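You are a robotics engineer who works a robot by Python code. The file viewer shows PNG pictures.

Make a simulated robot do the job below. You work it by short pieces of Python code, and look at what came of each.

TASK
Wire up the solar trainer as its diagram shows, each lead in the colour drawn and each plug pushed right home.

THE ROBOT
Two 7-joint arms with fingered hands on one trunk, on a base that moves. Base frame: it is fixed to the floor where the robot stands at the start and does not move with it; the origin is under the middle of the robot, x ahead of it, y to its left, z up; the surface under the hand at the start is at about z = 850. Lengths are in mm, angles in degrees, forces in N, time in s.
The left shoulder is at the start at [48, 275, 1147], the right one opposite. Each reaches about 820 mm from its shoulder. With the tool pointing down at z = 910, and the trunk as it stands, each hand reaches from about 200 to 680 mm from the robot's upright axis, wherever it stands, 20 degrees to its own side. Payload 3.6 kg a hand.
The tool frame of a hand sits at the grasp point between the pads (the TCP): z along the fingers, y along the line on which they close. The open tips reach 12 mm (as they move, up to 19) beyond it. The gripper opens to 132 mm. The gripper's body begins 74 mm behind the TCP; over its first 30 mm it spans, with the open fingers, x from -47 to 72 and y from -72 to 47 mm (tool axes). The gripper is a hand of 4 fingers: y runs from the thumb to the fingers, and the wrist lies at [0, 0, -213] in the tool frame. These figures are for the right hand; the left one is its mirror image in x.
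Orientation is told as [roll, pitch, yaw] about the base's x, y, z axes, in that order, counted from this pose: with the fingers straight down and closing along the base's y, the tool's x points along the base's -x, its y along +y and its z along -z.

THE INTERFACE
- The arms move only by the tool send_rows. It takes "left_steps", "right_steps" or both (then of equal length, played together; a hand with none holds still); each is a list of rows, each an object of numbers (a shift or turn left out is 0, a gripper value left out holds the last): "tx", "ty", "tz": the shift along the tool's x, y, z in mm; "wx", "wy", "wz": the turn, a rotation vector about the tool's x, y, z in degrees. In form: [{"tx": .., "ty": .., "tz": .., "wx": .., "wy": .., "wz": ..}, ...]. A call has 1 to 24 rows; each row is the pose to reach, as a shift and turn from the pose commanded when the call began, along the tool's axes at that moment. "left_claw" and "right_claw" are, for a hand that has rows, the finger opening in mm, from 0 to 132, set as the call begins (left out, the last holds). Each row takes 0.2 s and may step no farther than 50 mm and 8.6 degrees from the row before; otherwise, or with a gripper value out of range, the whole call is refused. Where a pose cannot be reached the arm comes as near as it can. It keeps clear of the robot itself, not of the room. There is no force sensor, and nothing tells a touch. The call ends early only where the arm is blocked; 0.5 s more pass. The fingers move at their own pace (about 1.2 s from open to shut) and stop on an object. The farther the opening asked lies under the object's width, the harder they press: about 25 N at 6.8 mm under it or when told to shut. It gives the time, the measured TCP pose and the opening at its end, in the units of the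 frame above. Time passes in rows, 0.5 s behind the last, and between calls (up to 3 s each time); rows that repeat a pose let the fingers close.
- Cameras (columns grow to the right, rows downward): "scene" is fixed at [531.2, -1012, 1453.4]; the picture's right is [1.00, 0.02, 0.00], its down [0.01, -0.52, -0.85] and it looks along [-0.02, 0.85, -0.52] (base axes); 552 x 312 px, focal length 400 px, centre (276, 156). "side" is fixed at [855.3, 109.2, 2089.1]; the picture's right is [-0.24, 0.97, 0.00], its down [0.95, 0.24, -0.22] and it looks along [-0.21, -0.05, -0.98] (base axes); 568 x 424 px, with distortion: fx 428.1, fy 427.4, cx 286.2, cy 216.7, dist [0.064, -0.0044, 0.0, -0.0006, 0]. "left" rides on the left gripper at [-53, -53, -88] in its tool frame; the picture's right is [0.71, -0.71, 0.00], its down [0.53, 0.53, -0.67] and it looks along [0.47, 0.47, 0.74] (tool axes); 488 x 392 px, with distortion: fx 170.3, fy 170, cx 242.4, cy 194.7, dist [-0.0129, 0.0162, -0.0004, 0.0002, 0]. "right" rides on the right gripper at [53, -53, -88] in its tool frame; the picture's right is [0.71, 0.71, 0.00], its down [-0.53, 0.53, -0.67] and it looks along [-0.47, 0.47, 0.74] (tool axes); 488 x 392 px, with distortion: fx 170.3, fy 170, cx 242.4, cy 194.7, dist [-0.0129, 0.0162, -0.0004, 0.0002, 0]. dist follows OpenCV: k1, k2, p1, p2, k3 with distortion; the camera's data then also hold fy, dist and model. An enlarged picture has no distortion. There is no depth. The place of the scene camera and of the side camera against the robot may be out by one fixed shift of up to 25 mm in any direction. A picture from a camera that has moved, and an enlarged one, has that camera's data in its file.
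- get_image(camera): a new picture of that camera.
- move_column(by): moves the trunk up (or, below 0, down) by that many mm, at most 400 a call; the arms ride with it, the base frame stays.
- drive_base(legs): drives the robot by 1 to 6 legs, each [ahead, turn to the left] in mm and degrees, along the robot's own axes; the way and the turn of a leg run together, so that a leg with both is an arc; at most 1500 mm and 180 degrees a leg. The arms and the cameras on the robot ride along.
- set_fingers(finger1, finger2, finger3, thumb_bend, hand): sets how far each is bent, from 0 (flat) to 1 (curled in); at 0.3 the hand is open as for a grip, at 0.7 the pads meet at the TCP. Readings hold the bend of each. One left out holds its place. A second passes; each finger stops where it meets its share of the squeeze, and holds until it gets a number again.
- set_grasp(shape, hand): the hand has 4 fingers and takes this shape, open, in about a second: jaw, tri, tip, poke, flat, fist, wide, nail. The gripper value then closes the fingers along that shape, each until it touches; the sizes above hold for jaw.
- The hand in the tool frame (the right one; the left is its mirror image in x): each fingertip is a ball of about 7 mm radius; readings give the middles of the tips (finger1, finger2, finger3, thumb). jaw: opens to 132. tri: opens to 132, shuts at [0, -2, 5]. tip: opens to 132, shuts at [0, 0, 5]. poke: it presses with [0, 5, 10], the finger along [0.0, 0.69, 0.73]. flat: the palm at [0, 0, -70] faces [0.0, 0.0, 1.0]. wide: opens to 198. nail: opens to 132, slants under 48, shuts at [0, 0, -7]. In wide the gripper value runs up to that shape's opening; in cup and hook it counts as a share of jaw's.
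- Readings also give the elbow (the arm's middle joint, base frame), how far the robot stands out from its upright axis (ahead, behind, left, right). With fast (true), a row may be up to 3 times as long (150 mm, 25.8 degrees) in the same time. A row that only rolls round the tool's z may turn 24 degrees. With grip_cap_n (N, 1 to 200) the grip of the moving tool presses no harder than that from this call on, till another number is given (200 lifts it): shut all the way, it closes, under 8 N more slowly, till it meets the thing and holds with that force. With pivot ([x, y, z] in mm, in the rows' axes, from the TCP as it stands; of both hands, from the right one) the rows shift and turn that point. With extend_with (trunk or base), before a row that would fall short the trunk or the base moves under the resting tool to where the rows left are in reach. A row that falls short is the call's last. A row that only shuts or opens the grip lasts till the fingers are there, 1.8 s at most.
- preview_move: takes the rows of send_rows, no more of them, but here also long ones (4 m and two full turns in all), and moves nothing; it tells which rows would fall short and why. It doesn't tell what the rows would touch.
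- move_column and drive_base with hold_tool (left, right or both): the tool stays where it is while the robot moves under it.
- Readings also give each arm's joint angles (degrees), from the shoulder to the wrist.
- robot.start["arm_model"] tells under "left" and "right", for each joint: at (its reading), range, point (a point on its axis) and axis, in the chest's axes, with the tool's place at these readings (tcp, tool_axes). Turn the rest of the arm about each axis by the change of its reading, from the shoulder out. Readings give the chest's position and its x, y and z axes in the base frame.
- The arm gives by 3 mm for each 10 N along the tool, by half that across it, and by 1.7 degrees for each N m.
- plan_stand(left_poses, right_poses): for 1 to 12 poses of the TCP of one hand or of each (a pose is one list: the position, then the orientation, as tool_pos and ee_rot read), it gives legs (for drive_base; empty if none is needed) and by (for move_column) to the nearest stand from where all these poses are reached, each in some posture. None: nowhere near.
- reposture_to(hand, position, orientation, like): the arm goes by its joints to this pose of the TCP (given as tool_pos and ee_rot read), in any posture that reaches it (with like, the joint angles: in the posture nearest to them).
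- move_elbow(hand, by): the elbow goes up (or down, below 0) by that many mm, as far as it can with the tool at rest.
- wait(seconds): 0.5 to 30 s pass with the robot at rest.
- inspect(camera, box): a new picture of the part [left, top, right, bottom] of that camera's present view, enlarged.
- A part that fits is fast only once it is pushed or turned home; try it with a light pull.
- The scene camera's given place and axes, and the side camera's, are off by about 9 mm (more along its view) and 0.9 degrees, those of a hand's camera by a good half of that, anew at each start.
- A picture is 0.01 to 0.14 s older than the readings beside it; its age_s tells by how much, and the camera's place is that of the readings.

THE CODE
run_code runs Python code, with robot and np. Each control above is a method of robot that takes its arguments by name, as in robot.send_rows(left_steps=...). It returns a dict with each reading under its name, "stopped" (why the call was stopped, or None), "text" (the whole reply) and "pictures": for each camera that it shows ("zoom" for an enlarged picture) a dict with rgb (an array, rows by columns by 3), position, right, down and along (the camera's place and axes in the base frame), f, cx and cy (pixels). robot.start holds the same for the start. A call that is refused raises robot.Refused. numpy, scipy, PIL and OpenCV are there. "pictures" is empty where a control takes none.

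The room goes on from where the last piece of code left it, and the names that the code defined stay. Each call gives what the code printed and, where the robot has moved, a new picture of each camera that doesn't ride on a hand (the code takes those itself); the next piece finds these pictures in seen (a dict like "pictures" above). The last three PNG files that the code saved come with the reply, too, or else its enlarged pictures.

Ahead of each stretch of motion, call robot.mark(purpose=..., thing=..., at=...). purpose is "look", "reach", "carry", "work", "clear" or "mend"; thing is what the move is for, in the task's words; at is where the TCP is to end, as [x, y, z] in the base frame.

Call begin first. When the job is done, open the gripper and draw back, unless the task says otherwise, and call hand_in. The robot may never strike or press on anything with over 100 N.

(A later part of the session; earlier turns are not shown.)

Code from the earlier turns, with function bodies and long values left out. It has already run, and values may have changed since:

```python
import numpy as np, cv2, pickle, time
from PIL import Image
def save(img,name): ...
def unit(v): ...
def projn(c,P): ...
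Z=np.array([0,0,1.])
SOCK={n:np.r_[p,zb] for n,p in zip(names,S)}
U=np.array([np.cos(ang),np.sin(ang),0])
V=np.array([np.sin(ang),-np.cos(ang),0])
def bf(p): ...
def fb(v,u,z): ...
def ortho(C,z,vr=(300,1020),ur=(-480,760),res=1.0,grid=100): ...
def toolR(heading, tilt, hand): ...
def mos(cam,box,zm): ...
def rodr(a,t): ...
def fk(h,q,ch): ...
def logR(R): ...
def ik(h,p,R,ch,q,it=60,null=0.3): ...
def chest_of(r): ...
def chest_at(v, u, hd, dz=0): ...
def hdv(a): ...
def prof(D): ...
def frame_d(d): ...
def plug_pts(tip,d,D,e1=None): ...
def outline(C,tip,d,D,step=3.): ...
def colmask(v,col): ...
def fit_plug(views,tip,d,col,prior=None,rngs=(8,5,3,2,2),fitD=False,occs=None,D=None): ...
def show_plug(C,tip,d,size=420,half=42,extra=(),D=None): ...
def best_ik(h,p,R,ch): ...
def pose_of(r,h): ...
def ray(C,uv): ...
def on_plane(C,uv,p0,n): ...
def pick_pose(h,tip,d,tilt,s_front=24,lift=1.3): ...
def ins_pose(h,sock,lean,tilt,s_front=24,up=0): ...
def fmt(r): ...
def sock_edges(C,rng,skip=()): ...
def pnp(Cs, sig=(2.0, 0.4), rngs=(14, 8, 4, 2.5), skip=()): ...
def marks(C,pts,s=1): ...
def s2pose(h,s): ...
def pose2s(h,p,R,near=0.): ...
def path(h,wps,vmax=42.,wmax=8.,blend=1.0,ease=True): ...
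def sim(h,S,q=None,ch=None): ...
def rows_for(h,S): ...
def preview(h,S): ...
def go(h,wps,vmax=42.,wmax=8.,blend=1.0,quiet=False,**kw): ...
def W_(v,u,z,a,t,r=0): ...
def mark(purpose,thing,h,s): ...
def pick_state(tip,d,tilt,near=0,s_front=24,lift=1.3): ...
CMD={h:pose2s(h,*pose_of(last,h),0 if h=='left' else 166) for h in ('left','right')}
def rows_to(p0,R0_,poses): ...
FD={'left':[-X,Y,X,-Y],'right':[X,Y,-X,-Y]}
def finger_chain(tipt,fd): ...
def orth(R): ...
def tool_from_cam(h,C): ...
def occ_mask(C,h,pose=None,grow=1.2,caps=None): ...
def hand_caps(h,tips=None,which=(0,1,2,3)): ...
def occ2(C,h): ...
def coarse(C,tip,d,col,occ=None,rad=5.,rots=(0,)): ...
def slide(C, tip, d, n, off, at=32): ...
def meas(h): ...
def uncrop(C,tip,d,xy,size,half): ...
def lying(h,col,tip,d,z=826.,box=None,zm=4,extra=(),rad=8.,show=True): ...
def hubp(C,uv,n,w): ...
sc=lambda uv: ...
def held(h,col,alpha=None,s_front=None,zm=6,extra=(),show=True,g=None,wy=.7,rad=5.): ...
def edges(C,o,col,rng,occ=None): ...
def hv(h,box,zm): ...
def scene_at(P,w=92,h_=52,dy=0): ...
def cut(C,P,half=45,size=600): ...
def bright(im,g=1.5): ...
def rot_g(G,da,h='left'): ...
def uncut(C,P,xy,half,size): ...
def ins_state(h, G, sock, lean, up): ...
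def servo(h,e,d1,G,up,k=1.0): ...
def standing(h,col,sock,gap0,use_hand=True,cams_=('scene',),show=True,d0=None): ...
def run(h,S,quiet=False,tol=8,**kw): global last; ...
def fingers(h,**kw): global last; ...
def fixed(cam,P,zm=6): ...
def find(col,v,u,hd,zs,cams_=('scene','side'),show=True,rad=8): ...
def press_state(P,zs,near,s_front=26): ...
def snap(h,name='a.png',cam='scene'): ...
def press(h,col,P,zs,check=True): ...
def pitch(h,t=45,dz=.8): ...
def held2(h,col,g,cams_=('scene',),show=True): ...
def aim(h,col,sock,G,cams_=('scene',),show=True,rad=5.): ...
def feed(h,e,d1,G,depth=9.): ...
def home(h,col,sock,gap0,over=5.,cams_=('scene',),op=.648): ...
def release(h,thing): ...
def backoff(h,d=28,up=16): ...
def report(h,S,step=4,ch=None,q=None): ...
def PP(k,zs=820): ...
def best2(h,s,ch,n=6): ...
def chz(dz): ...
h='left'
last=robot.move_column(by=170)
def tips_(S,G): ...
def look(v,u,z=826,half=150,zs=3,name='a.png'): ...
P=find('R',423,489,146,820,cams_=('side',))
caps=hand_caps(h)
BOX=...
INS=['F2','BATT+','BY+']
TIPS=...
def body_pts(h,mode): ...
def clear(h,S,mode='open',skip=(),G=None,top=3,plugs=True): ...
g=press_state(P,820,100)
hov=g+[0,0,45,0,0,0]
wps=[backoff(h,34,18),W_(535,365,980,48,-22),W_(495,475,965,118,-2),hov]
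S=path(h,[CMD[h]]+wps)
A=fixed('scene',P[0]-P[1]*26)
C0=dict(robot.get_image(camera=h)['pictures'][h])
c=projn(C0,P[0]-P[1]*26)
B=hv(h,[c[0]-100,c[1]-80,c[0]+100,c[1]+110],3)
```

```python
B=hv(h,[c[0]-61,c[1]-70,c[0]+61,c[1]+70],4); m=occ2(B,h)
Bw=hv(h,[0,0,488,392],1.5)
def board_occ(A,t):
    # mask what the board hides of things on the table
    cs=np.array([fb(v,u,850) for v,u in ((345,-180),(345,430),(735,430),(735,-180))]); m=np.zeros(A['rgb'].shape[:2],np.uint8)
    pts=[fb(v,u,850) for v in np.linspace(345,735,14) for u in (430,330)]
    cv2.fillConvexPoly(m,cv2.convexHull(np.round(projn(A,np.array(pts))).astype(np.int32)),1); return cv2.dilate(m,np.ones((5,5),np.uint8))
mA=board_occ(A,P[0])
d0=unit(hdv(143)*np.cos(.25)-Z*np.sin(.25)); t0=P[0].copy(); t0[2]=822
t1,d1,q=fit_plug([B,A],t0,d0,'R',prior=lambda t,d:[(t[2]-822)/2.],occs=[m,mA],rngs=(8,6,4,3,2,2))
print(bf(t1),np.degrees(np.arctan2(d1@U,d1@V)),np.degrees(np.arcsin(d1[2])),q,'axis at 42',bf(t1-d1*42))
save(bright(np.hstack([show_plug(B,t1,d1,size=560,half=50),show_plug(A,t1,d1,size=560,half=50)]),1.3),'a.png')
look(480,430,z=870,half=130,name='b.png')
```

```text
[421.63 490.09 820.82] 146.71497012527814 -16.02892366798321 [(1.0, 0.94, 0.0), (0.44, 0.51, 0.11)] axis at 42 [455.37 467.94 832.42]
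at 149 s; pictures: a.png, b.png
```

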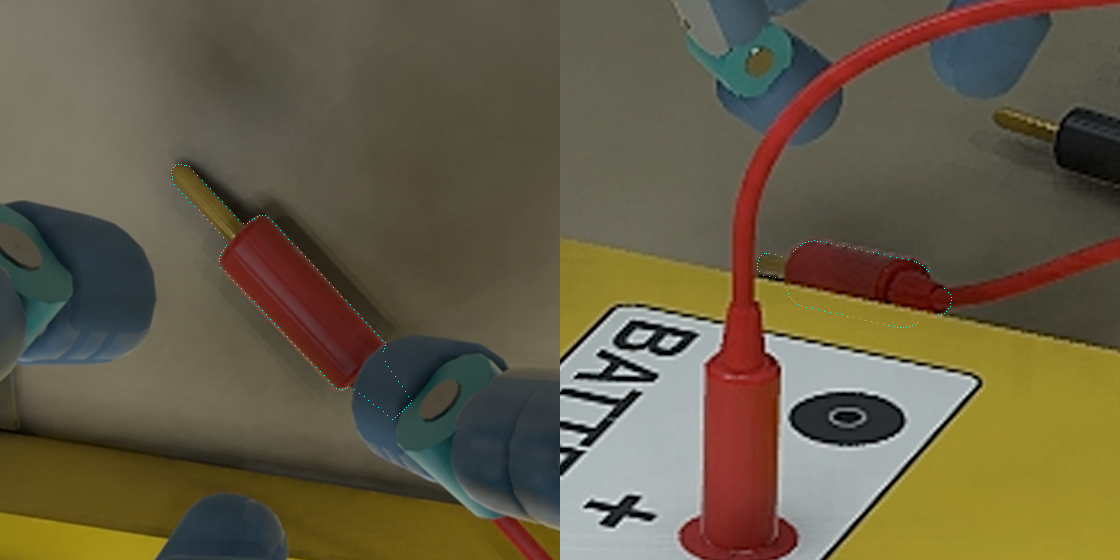

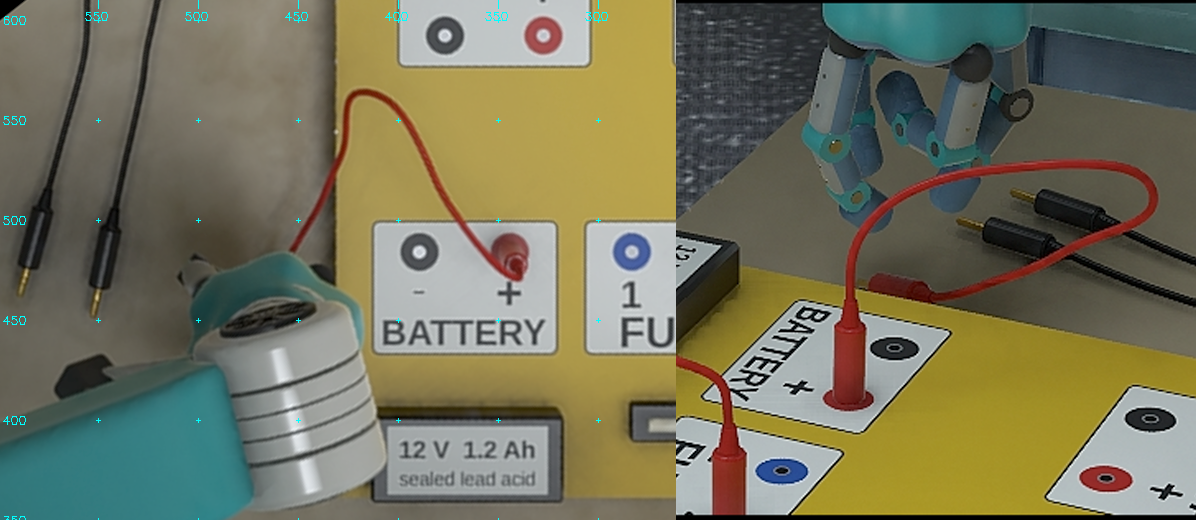

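```python
P=(t1,d1); hd_=np.degrees(np.arctan2(d1@U,d1@V)); ax=t1-d1*41
g0=np.r_[ax[:2],829.,hd_,6,0]
def arc(g0,tip,dz,tilt):
    r=g0[:3]-tip; L=np.linalg.norm(r); hz=r[2]+dz; hh=np.sqrt(L*L-hz*hz); s=g0.copy(); s[:3]=tip+unit([r[0],r[1],0])*hh+Z*hz; s[4]=tilt; return s
print(clear(h,[g0],'open',skip=('table',),top=1),clear(h,[g0],'cradle',skip=('table',),top=1))
for dz,t in ((6,25),(8,22),(10,19),(12,16)):
    s=arc(g0,t1,dz,t); print(dz,t,clear(h,[g0*(1-k)+s*k for k in (.3,.6,1)],'cradle',skip=('table',),top=1), 'alpha',t+np.degrees(np.arcsin((11+dz)/41)))
# board edge as the hand camera sees it
E=np.array([fb(v,430,850) for v in np.linspace(380,520,15)])
Bw=hv(h,[100,100,400,392],2); im=marks(Bw,E); save(bright(im,1.4),'a.png')
```

```text
[(0.6, 'board', 0, 'c4')] [(3.3, 'board', 0, 'c4')]
6 25 [(2.3, 'board', 2, 'c4')] alpha 49.49627905117823
8 22 [(3.6, 'board', 0, 'c4')] alpha 49.60766805909758
10 19 [(4.2, 'board', 0, 'c4')] alpha 49.81015664310901
12 16 [(4.8, 'board', 0, 'c4')] alpha 50.1232945407953
at 149 s; pictures: a.png
```

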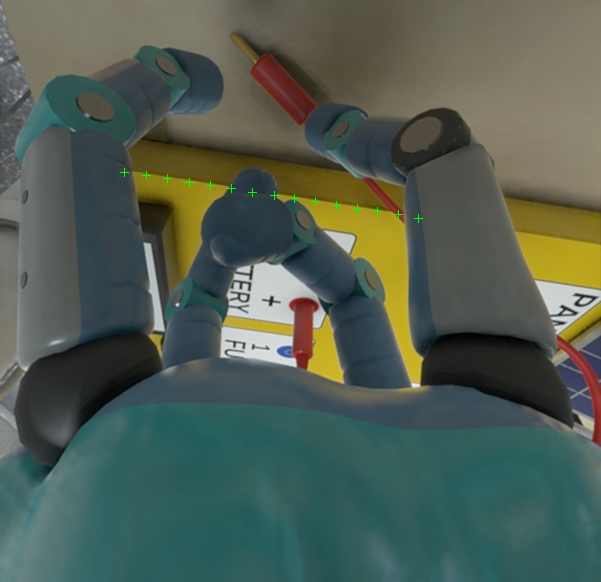

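```python
tgt=g0.copy(); tgt[:3]+=(CMD[h]-meas(h))[:3]+hdv(hd_-90)*.6; print(bf(tgt[:3]))
go(h,[tgt+[0,0,20,0,0,0],tgt],vmax=14)
G=held(h,'R',21,25,wy=5,show=False,rad=7); snap(h)
```

```text
[455.78 467.94 828.18]
t 150.0 at [455.5 469.5 829.2] [146.8   6.1   0.3] err [-0.3  1.5  1.1] q [  22   76  -70  122 -127   64  129]
t 150.0 held: tip [-38.33   0.67  18.14] alpha 21.9 side -0.4 s_front 24.1 off [-0.63  1.57 -1.54] [(0.35, 0.63, 0.78)] z of axis 830.8 [-0.4 15.3  4.4] [ -0.6 -16.5   5. ]
at 150 s; pictures: scene, side, a.png
```

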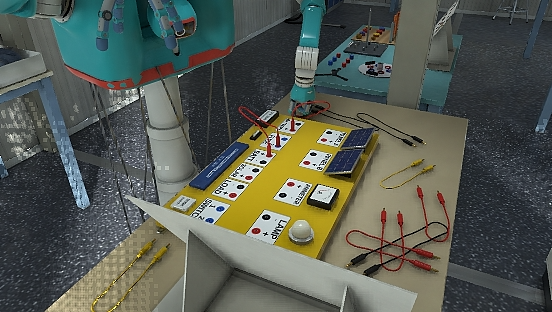

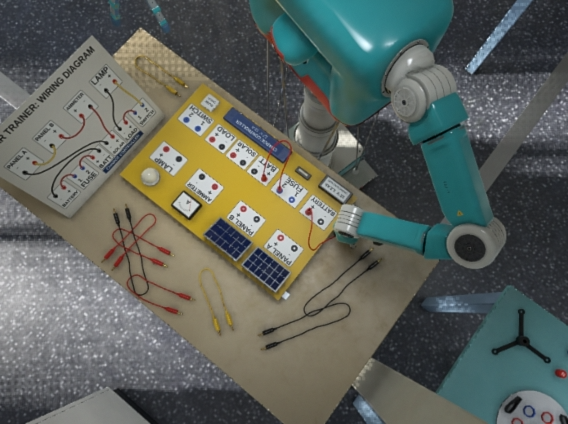

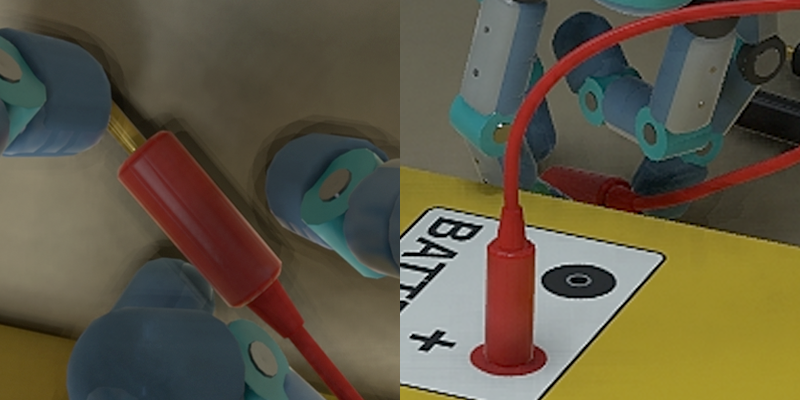

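```python
fingers(h,finger2=.677,thumb_bend=.677)
G=held(h,'R',21,25,wy=3,show=False,rad=7); snap(h)
```

```text
t 150.8 f1 r 38.2 z 4.3 | f2 11.1 z 5.7 | th -12.0 z 5.5 [0.51, 0.67, 1.0, 0.67]
t 150.8 held: tip [-38.89   0.48  17.98] alpha 21.7 side 0.2 s_front 24.9 off [-1.07  0.82 -2.7 ] [(0.32, 0.56, 0.79)] z of axis 831.1 [ 0.4 11.1  5.7] [ -0.1 -12.    5.5]
at 151 s; pictures: scene, side, a.png
```

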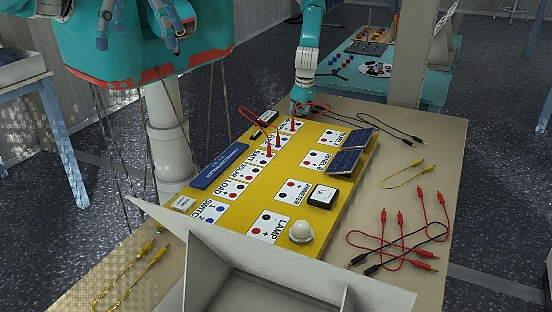

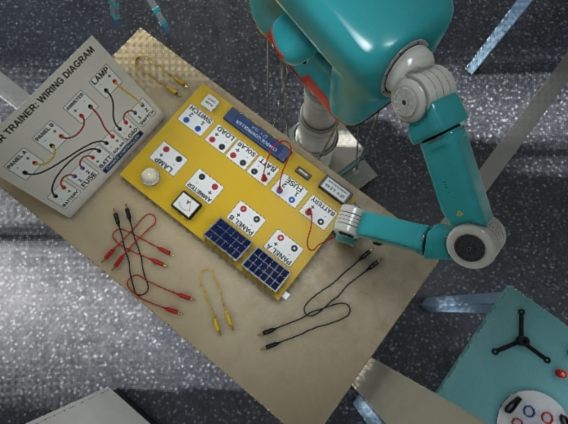

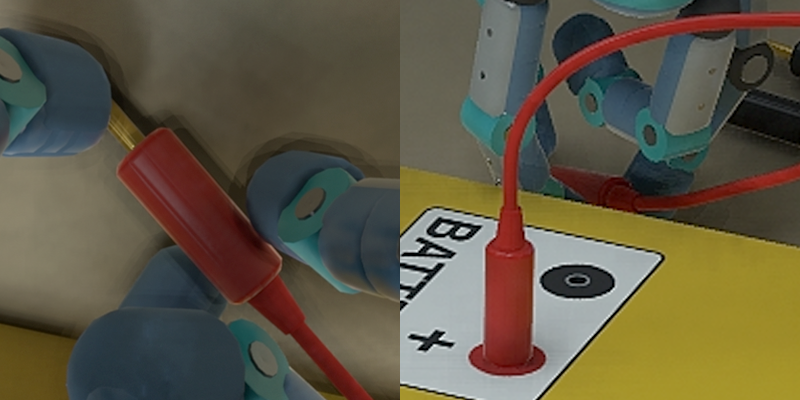

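```python
s1=CMD[h]+(arc(g0,t1,9,23)-g0); go(h,[s1])
G=held(h,'R',48,25,wy=3,show=False,rad=8); snap(h)
```

```text
t 152.1 at [452.7 470.5 839.2] [146.7  23.2   0.1] err [-0.5  0.9  2.1] q [  30   69  -71  114 -111   81  124]
t 152.1 held: tip [-32.68   2.02  28.88] alpha 41.7 side 3.3 s_front 24.1 off [-2.98  0.13 -3.35] [(0.56, 0.73, 0.44)] z of axis 842.4 [ 0.4 11.1  5.7] [ -0.1 -12.    5.5]
at 152 s; pictures: scene, side, a.png
```

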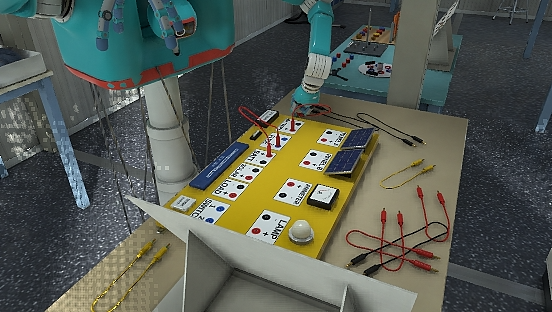

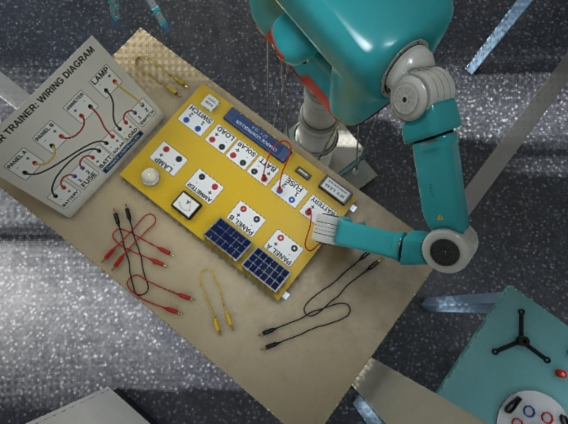

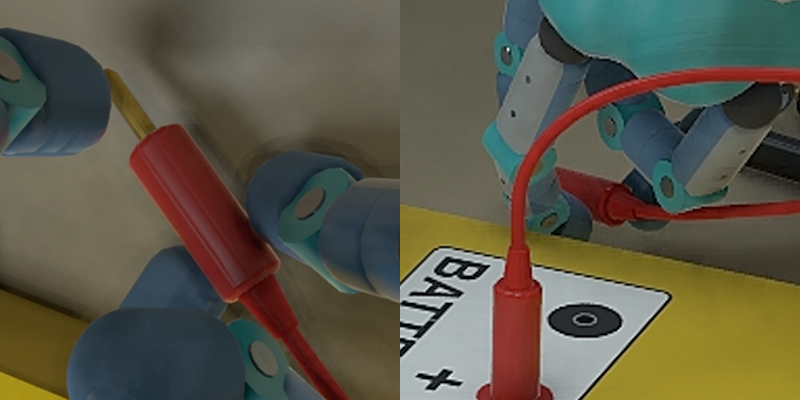

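```python
fingers(h,finger1=.622); fingers(h,finger2=.69,thumb_bend=.69); G=held2(h,'R',rot_g(G,7),cams_=())
hs=ins_state(h,G,'F1',12,8); print(bf(hs[:3]),hs[3:])
print(clear(h,[hs,hs-[0,0,17,0,0,0]],'grip',skip=('board',)))
```

```text
t 153.3 f1 r 19.0 z 5.0 | f2 11.5 z 5.8 | th -11.5 z 5.4 [0.63, 0.67, 1.0, 0.66]
t 154.4 f1 r 20.4 z 5.0 | f2 10.8 z 6.6 | th -9.9 z 6.0 [0.62, 0.66, 1.0, 0.69]
t 154.4 held: tip [-29.3  -1.2  34.5] alpha 42.4 side -2.3 s_front 24.8 delta 0.9 y 0.0 [(0.45, 0.54, 0.39)]
[481.7  280.1  899.17] [ 12.   -47.57   2.31]
[(15.4, 'F2', 1, 'c10'), (20.0, 'BY+', 1, 'c4'), (37.9, 'table', 1, 'c1')]
at 155 s; pictures: scene, side, a.png
```

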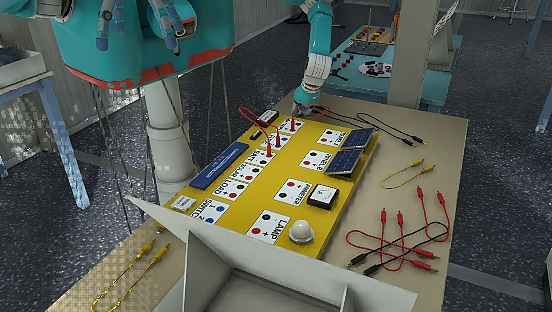

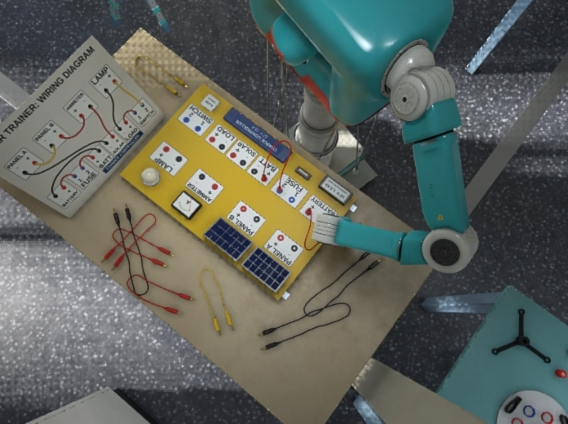

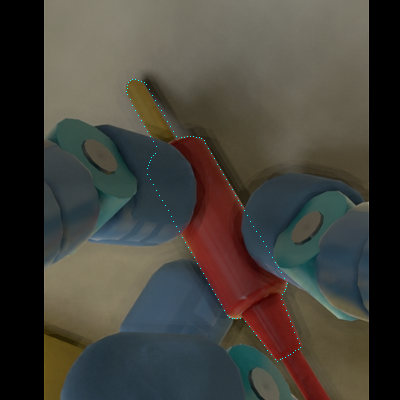

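```python
G2=held2(h,'R',G,cams_=('scene',)); i0=np.array(Image.open('a.png')); i1=snap(h,None); save(np.vstack([i0,i1]),'a.png')
r=robot.wait(seconds=.5) if False else None
```

```text
t 154.4 held: tip [-29.3  -1.2  34.3] alpha 42.7 side -2.1 s_front 24.7 delta 0.6 y -0.1 [(0.46, 0.52, 0.33), (0.0, 0.2, 0.0)]
at 155 s; pictures: a.png
```

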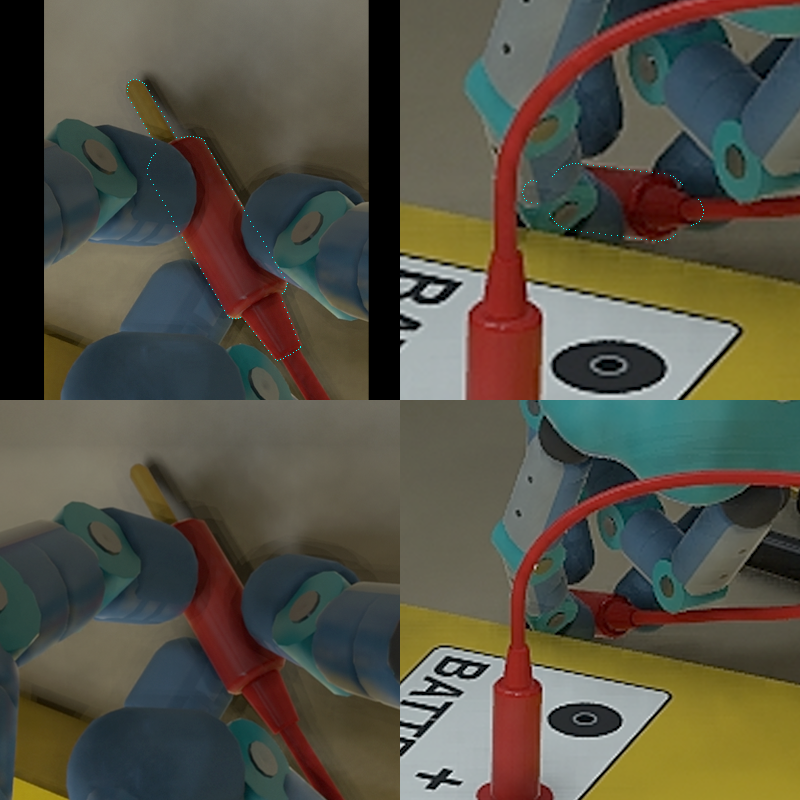

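```python
s_low=tgt.copy(); s_low[2]-=.5
mark('mend','other plug of the red lead, for FUSE 1',h,s_low)
fingers(h,finger1=.512,finger2=.648,thumb_bend=.648)
B=hv(h,[196,112,277,224],6); A=fixed('scene',P[0]-P[1]*26)
t2,d2,q=fit_plug([B,A],P[0],P[1],'R',prior=lambda t,d:[(t[2]-821.5)/1.],occs=[occ2(B,h),board_occ(A,P[0])|occ_mask(A,h,pose=pose_of(last,h),grow=1.0,caps=hand_caps(h)[3:6])],rngs=(8,6,4,3,2,2))
print(bf(t2),np.degrees(np.arctan2(d2@U,d2@V)),np.degrees(np.arcsin(d2[2])),q,'axis at 41',bf(t2-d2*41))
save(bright(np.hstack([show_plug(B,t2,d2,size=450,half=40),show_plug(A,t2,d2,size=450,half=40)]),1.3),'a.png')
```

```text
t 156.1 f1 r 38.3 z 5.5 | f2 16.1 z 4.4 | th -16.4 z 5.0 [0.51, 0.64, 1.0, 0.64]
[421.1  489.92 821.95] 148.25083340145463 -11.417347804991733 [(0.32, 0.02, 0.07), (0.0, 0.17, 0.0)] axis at 41 [455.28 468.77 830.06]
at 156 s; pictures: scene, side, a.png
```

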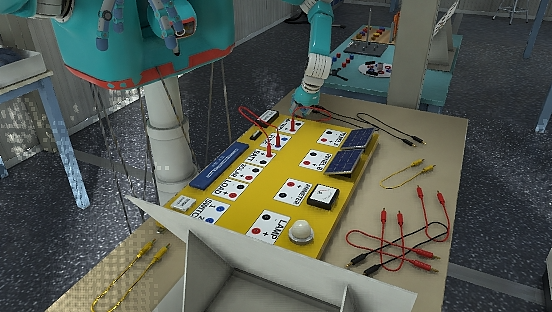

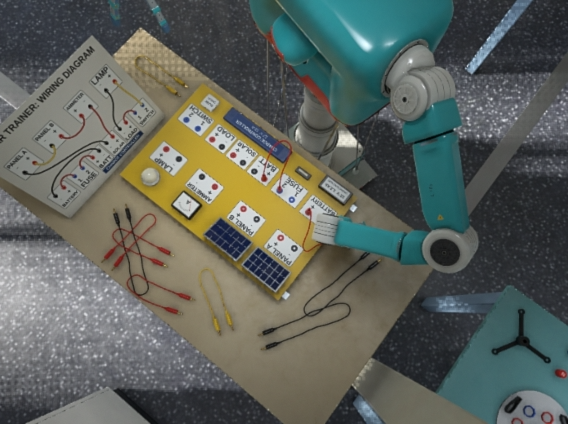

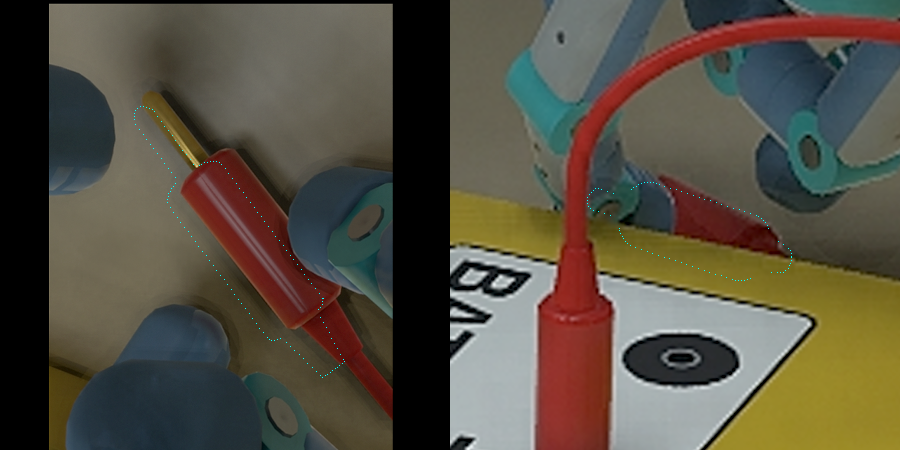

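```python
def loose(h,col,tip,hd,zs,pitches=(0,-7,-14),cam='scene',occA=None,rad=7,show=True):
    C0=dict(robot.get_image(camera=h)['pictures'][h]); c=projn(C0,tip-hdv(hd)*26)
    B=hv(h,[c[0]-50,c[1]-60,c[0]+50,c[1]+60],4.8); m=occ2(B,h); views=[B]; occs=[m]
    if cam:
        A=fixed(cam,tip-hdv(hd)*26); p,R=pose_of(last,h); caps=hand_caps(h)
        front=[cp for cp in caps if np.linalg.norm(p+R@cp[1]-A['position'])<np.linalg.norm(tip-hdv(hd)*35-A['position'])+3]
        mA=occ_mask(A,h,pose=(p,R),grow=1.0,caps=front).astype(np.uint8) if front else np.zeros(A['rgb'].shape[:2],np.uint8)
        if occA: mA=mA|occA(A,tip)
        views.append(A); occs.append(mA)
    best=None
    for pt in pitches:
        d=hdv(hd)*np.cos(np.radians(pt))+Z*np.sin(np.radians(pt)); t=tip.copy(); t[2]=zs+6+16*d[2]
        t0,d0=coarse(B,t,d,col,m,rad=rad,rots=(-9,-6,-3,0,3,6,9))
        r_=unit(t0-d0*16-B['position']); t0=t0+r_*((zs+6-(t0-d0*16)[2])/r_[2])
        t1,d1,q=fit_plug(views,t0,d0,col,prior=lambda t,d_:[((t-d_*16)[2]-zs-6)/.4,(d_[2]-d[2])/.1],occs=occs,rngs=(5,4,3,2,2))
        sc=sum(a[1]*2+max(a[2],0) for a in q); print('  ',pt,bf(t1).round(1),'hd %.1f pitch %.1f'%(np.degrees(np.arctan2(d1@U,d1@V)),np.degrees(np.arcsin(d1[2]))),q)
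        if best is None or sc>best[0]: best=(sc,t1,d1)
    _,t1,d1=best
    if show: save(bright(np.hstack([show_plug(C,t1,d1,size=450,half=42) for C in views]),1.3),'a.png')
    return t1,d1
P=loose(h,'R',P[0],147,820,occA=board_occ)
```

```text
0 [423.3 493.6 824.6] hd 147.0 pitch -5.5 [(0.99, 0.83, 0.67), (0.0, 0.0, 0.0)]
   -7 [423.3 493.5 824.6] hd 147.1 pitch -5.8 [(0.97, 0.83, 0.68), (0.0, 0.0, 0.0)]
   -14 [423.3 493.4 824.4] hd 147.4 pitch -6.5 [(0.96, 0.82, 0.66), (0.0, 0.0, 0.0)]
at 156 s; pictures: a.png
```

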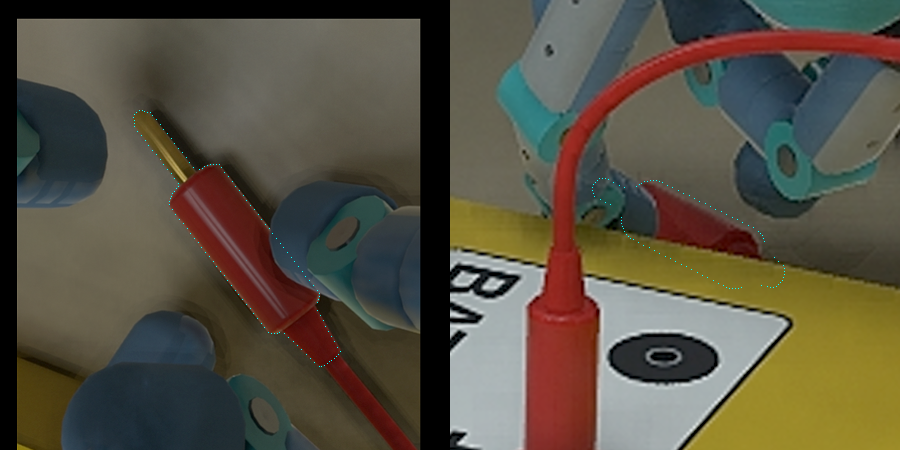

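```python
def press(h,col,P,zs,dz=-.6,mid=True):
    tgt=press_state(P,zs,CMD[h][3]); err=(CMD[h]-meas(h))[:3]; tgt[:2]+=err[:2]; tgt[2]+=np.clip(err[2],-2.5,1.5)*.8+dz
    a=tgt.copy(); a[2]+=7.2
    S=path(h,[CMD[h],a],vmax=14)
    run(h,list(S)+[a*.5+tgt*.5,tgt])
    return held(h,col,17,26,wy=5,show=False,rad=7)
g=press_state(P,820,CMD[h][3]); print(clear(h,[g],'open',skip=('table',),top=1), clear(h,[g+[0,0,15,0,29,0]],'cradle',skip=('table',),top=1))
G=press(h,'R',P,820); snap(h)
```

```text
[(2.8, 'board', 0, 'c4')] [(6.6, 'board', 0, 'c4')]
t 157.7 at [456.6 470.7 828.8] [147.2   5.3   0.1] err [-1.7  1.3  2.1] q [  22   77  -70  122 -127   63  130]
t 157.7 held: tip [-40.68  -0.81  16.72] alpha 21.4 side -0.2 s_front 26.5 off [-1.36 -0.5  -3.47] [(0.3, 0.72, 0.46)] z of axis 831.7 [-0.1 16.1  4.4] [  0.5 -16.4   5. ]
at 158 s; pictures: scene, side, a.png
```

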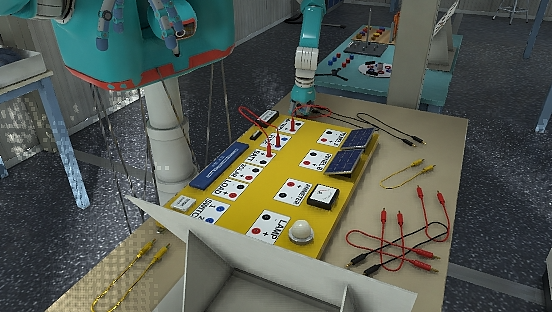

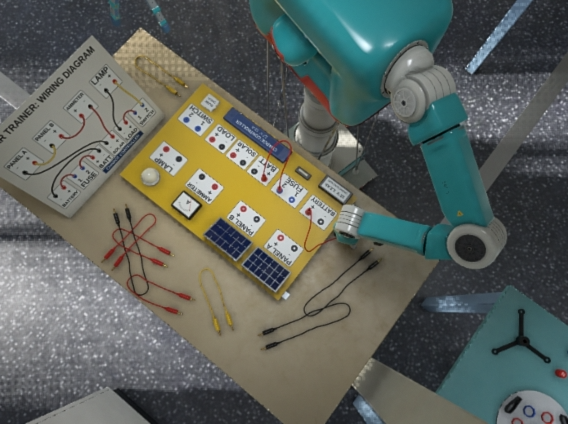

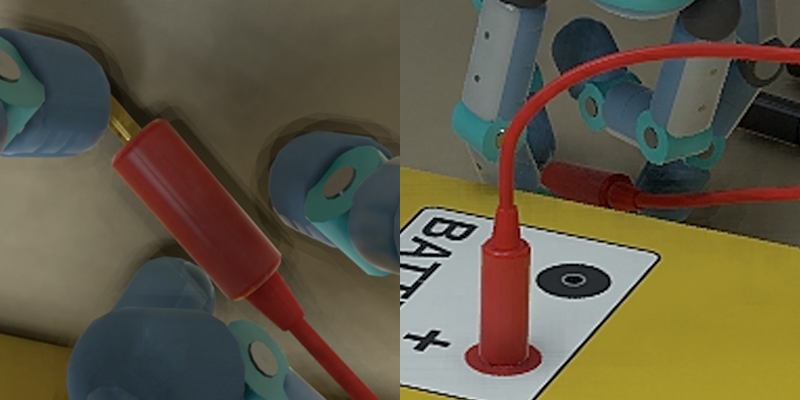

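```python
fingers(h,finger2=.677,thumb_bend=.677)
s1=CMD[h]+np.r_[hdv(CMD[h][3])*1.5+Z*15,0,30,0]; print(clear(h,path(h,[CMD[h]+[0,0,2,0,0,0],s1+[0,0,2,0,0,0]]),'cradle',skip=('table',),top=1))
go(h,[s1])
G=held(h,'R',48,25,wy=3,show=False,rad=8); snap(h)
```

```text
t 158.9 f1 r 38.3 z 5.5 | f2 12.5 z 4.6 | th -12.1 z 4.8 [0.51, 0.67, 1.0, 0.67]
[(4.3, 'board', 0, 'c4')]
t 160.5 at [455.8 470.6 842.7] [146.9  35.1  -0.1] err [-1.2  0.4  0.9] q [  35   62  -74  104 -103   91  121]
t 160.5 held: tip [-35.25   0.47  27.63] alpha 39.1 side 1.5 s_front 25.6 off [-2.76 -0.81 -3.35] [(0.6, 0.77, 0.53)] z of axis 847.5 [-0.6 12.5  4.6] [  0.2 -12.1   4.8]
at 160 s; pictures: scene, side, a.png
```

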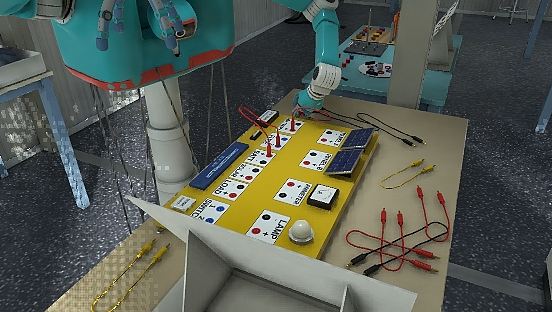

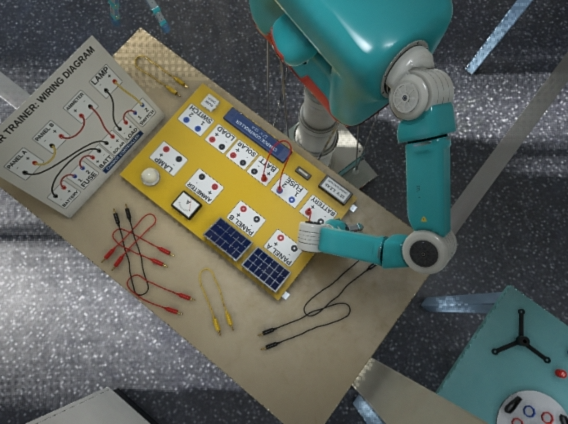

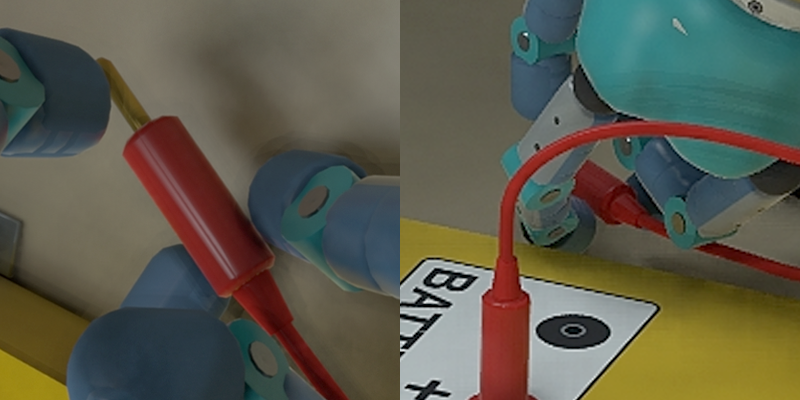

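```python
fingers(h,finger1=.595); fingers(h,finger2=.69,thumb_bend=.69); G=held2(h,'R',rot_g(G,4),cams_=('scene',))
```

```text
t 161.4 f1 r 25.8 z 5.6 | f2 12.5 z 4.6 | th -12.1 z 4.8 [0.59, 0.67, 1.0, 0.67]
t 162.6 f1 r 25.8 z 5.6 | f2 9.8 z 7.4 | th -7.5 z 6.1 [0.59, 0.67, 1.0, 0.7]
t 162.6 held: tip [-33.8   0.5  29.7] alpha 43.7 side -0.4 s_front 24.5 delta -6.9 y -0.4 [(0.44, 0.49, 0.45), (0.0, 0.0, 0.0)]
at 165 s; pictures: scene, side, a.png
```

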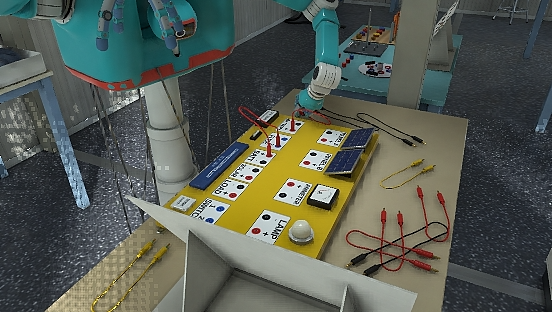

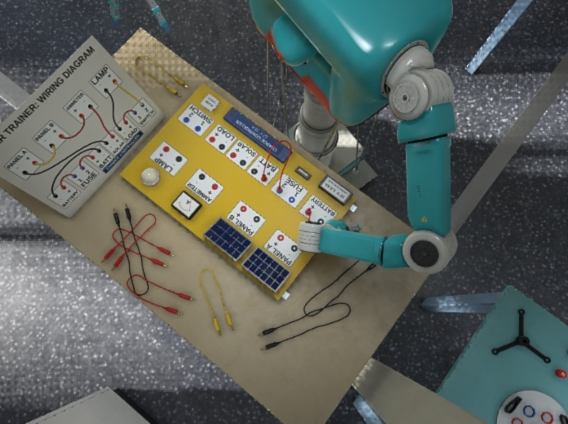

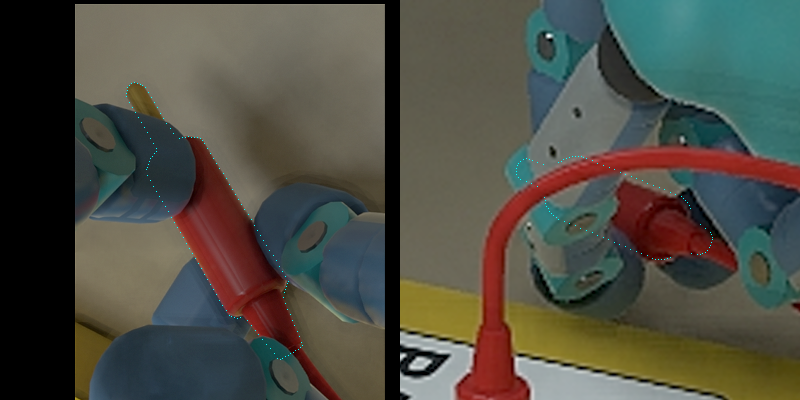

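```python
fingers(h,finger1=.618); G=held2(h,'R',rot_g(G,5),cams_=('scene',))
```

```text
t 168.7 f1 r 22.6 z 6.6 | f2 7.6 z 4.9 | th -7.5 z 6.1 [0.61, 0.69, 1.0, 0.69]
t 168.7 held: tip [-20.6  -0.8  44.5] alpha 44.1 side -0.7 s_front 25.9 delta 13.6 y -0.3 [(0.92, 0.66, 0.39), (0.5, 0.15, 0.12)]
at 169 s; pictures: scene, side, a.png
```

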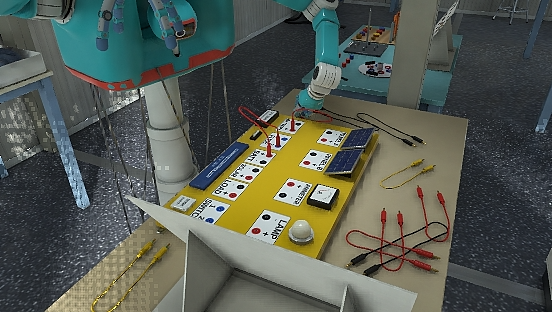

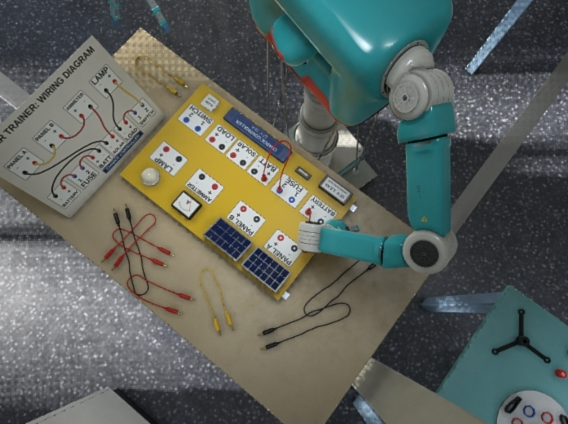

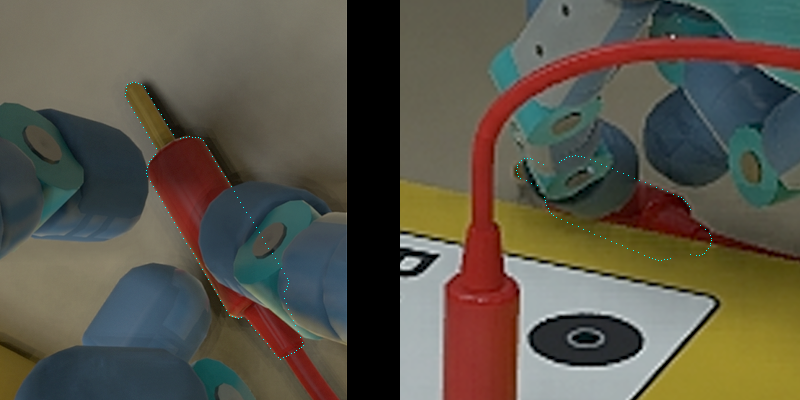

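```python
mark('mend','other plug of the red lead, for FUSE 1',h,s_low)
fingers(h,finger1=.512,finger2=.645,thumb_bend=.645)
p,R=pose_of(last,h); P=loose(h,'R',p+R@G[0],147,820,occA=board_occ)
```

```text
t 169.5 f1 r 35.8 z 5.8 | f2 16.2 z 4.6 | th -16.4 z 5.7 [0.51, 0.64, 1.0, 0.65]
   0 [424.2 493.3 823.7] hd 146.2 pitch -9.1 [(0.97, 0.8, 0.61), (0.0, 0.25, 0.12)]
   -7 [424.2 493.3 823.7] hd 146.3 pitch -9.2 [(0.97, 0.8, 0.59), (0.0, 0.25, 0.12)]
   -14 [424.2 493.3 823.6] hd 146.3 pitch -9.3 [(0.97, 0.79, 0.57), (0.0, 0.25, 0.12)]
at 170 s; pictures: scene, side, a.png
```

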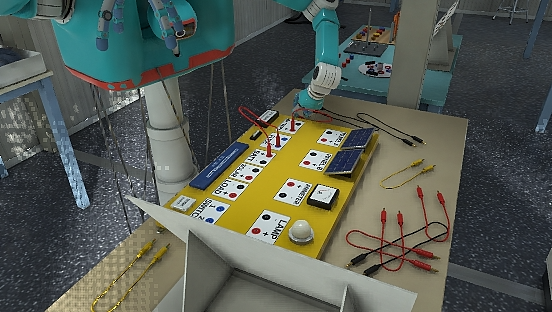

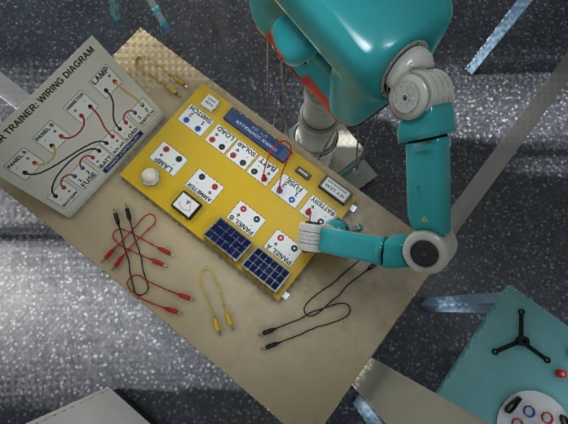

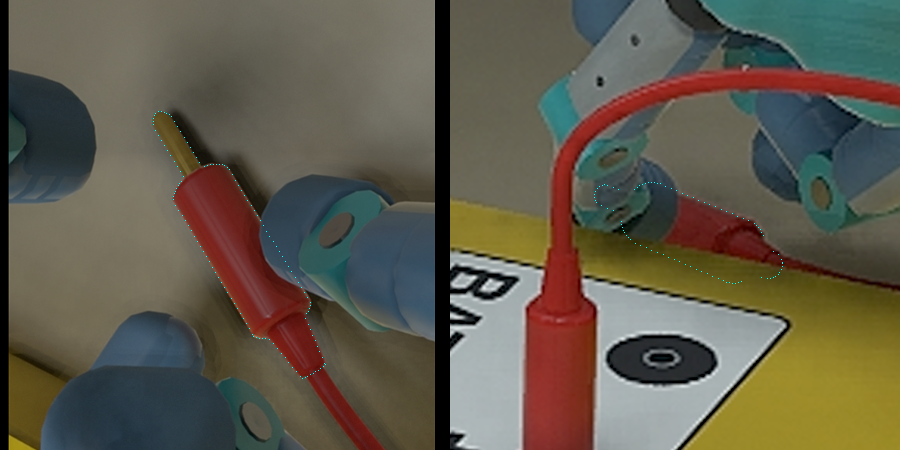

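```python
G=press(h,'R',P,820); snap(h)
assert G[1][2]>.2
fingers(h,finger2=.677,thumb_bend=.677)
G=held(h,'R',19,26,wy=3,show=False,rad=7); snap(h)
s1=CMD[h]+np.r_[hdv(CMD[h][3])*1.+Z*16,0,36,0]; print(clear(h,path(h,[CMD[h]+[0,0,2,0,0,0],s1+[0,0,1,0,0,0]]),'cradle',skip=('table',),top=1))
```

```text
t 171.4 at [458.7 470.9 827.8] [146.1   5.3   0.2] err [-0.9  2.   1.4] q [  23   77  -71  122 -127   62  129]
t 171.4 held: tip [-40.63  -0.37  17.04] alpha 21.3 side 0.5 s_front 26.1 off [-1.33 -0.67 -3.4 ] [(0.26, 0.73, 0.44)] z of axis 830.3 [ 0.3 16.2  4.6] [ -0.4 -16.4   5.7]
t 172.6 f1 r 37.9 z 4.5 | f2 11.5 z 4.9 | th -11.6 z 4.8 [0.51, 0.67, 1.0, 0.66]
t 172.6 held: tip [-38.67  -0.07  16.84] alpha 21.9 side -0.5 s_front 24.4 off [-1.23  0.35 -3.07] [(0.31, 0.74, 0.49)] z of axis 830.3 [ 0.1 11.5  4.9] [  0.1 -11.6   4.8]
[(3.3, 'board', 2, 'c4')]
at 173 s; pictures: scene, side, a.png
```

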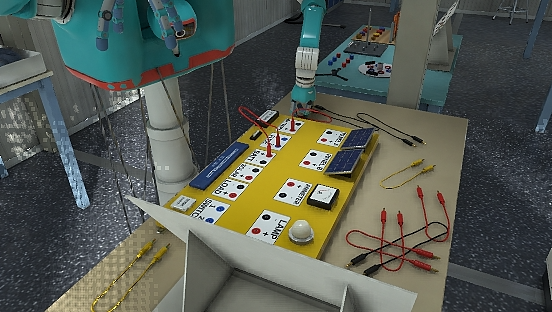

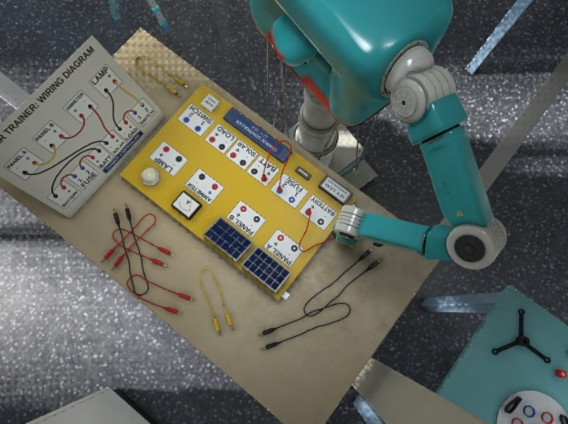

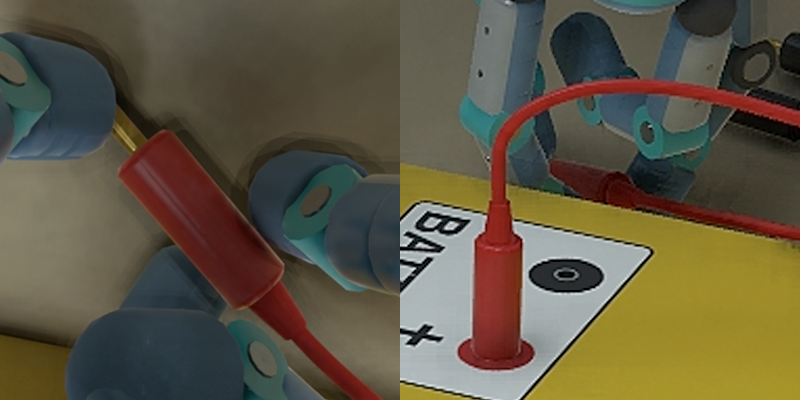

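```python
go(h,[s1])
G=held(h,'R',45,25,wy=3,show=False,rad=8); snap(h)
```

```text
t 174.5 at [457.8 470.2 844.4] [146.3  41.2   0.3] err [-0.9  0.8  2. ] q [ 37  59 -75  98 -99  96 119]
t 174.5 held: tip [-32.55  -1.43  27.55] alpha 40.5 side -1.7 s_front 23.6 off [-2.67 -0.47 -3.15] [(0.6, 0.84, 0.4)] z of axis 848.8 [ 0.3 12.   5.2] [  0.1 -11.6   4.8]
at 175 s; pictures: scene, side, a.png
```

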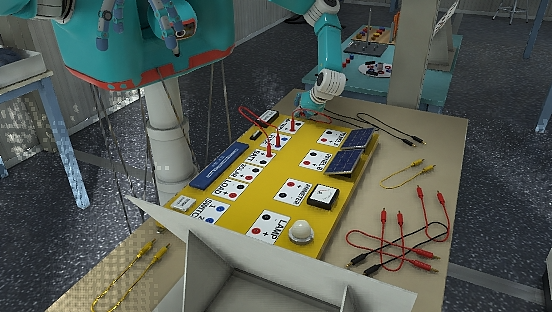

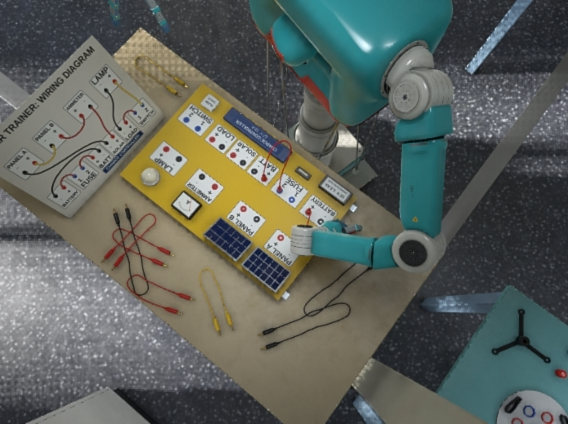

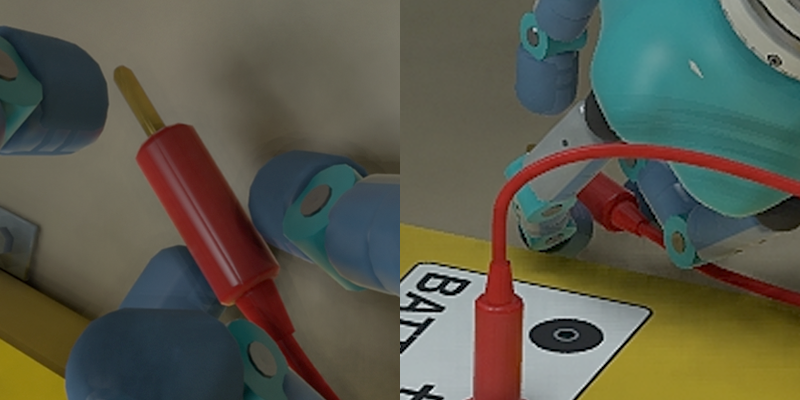

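```python
fingers(h,finger1=.603); G=held2(h,'R',rot_g(G,2),cams_=(),show=False)
p,R=pose_of(last,h); dn=unit(np.cross(np.cross(FD[h][0],Z),G[1])); dl=(G[0]-[0,0,5])@dn
assert dl<-1.5
fingers(h,finger2=.69,thumb_bend=.69); G=held2(h,'R',G,cams_=('scene',))
```

```text
t 175.4 f1 r 23.7 z 4.7 | f2 12.0 z 5.2 | th -11.6 z 4.8 [0.6, 0.67, 1.0, 0.66]
t 175.4 held: tip [-31.8  -1.1  28.6] alpha 41.8 side -1.2 s_front 23.6 delta -3.7 y -0.5 [(0.54, 0.48, 0.41)]
t 176.7 f1 r 23.7 z 4.7 | f2 9.6 z 6.6 | th -9.0 z 6.2 [0.6, 0.67, 1.0, 0.69]
t 176.7 held: tip [-31.8  -2.4  28.7] alpha 42.6 side -4.1 s_front 22.5 delta -4.9 y 0.0 [(0.54, 0.55, 0.39), (0.1, 0.0, 0.2)]
at 177 s; pictures: scene, side, a.png
```

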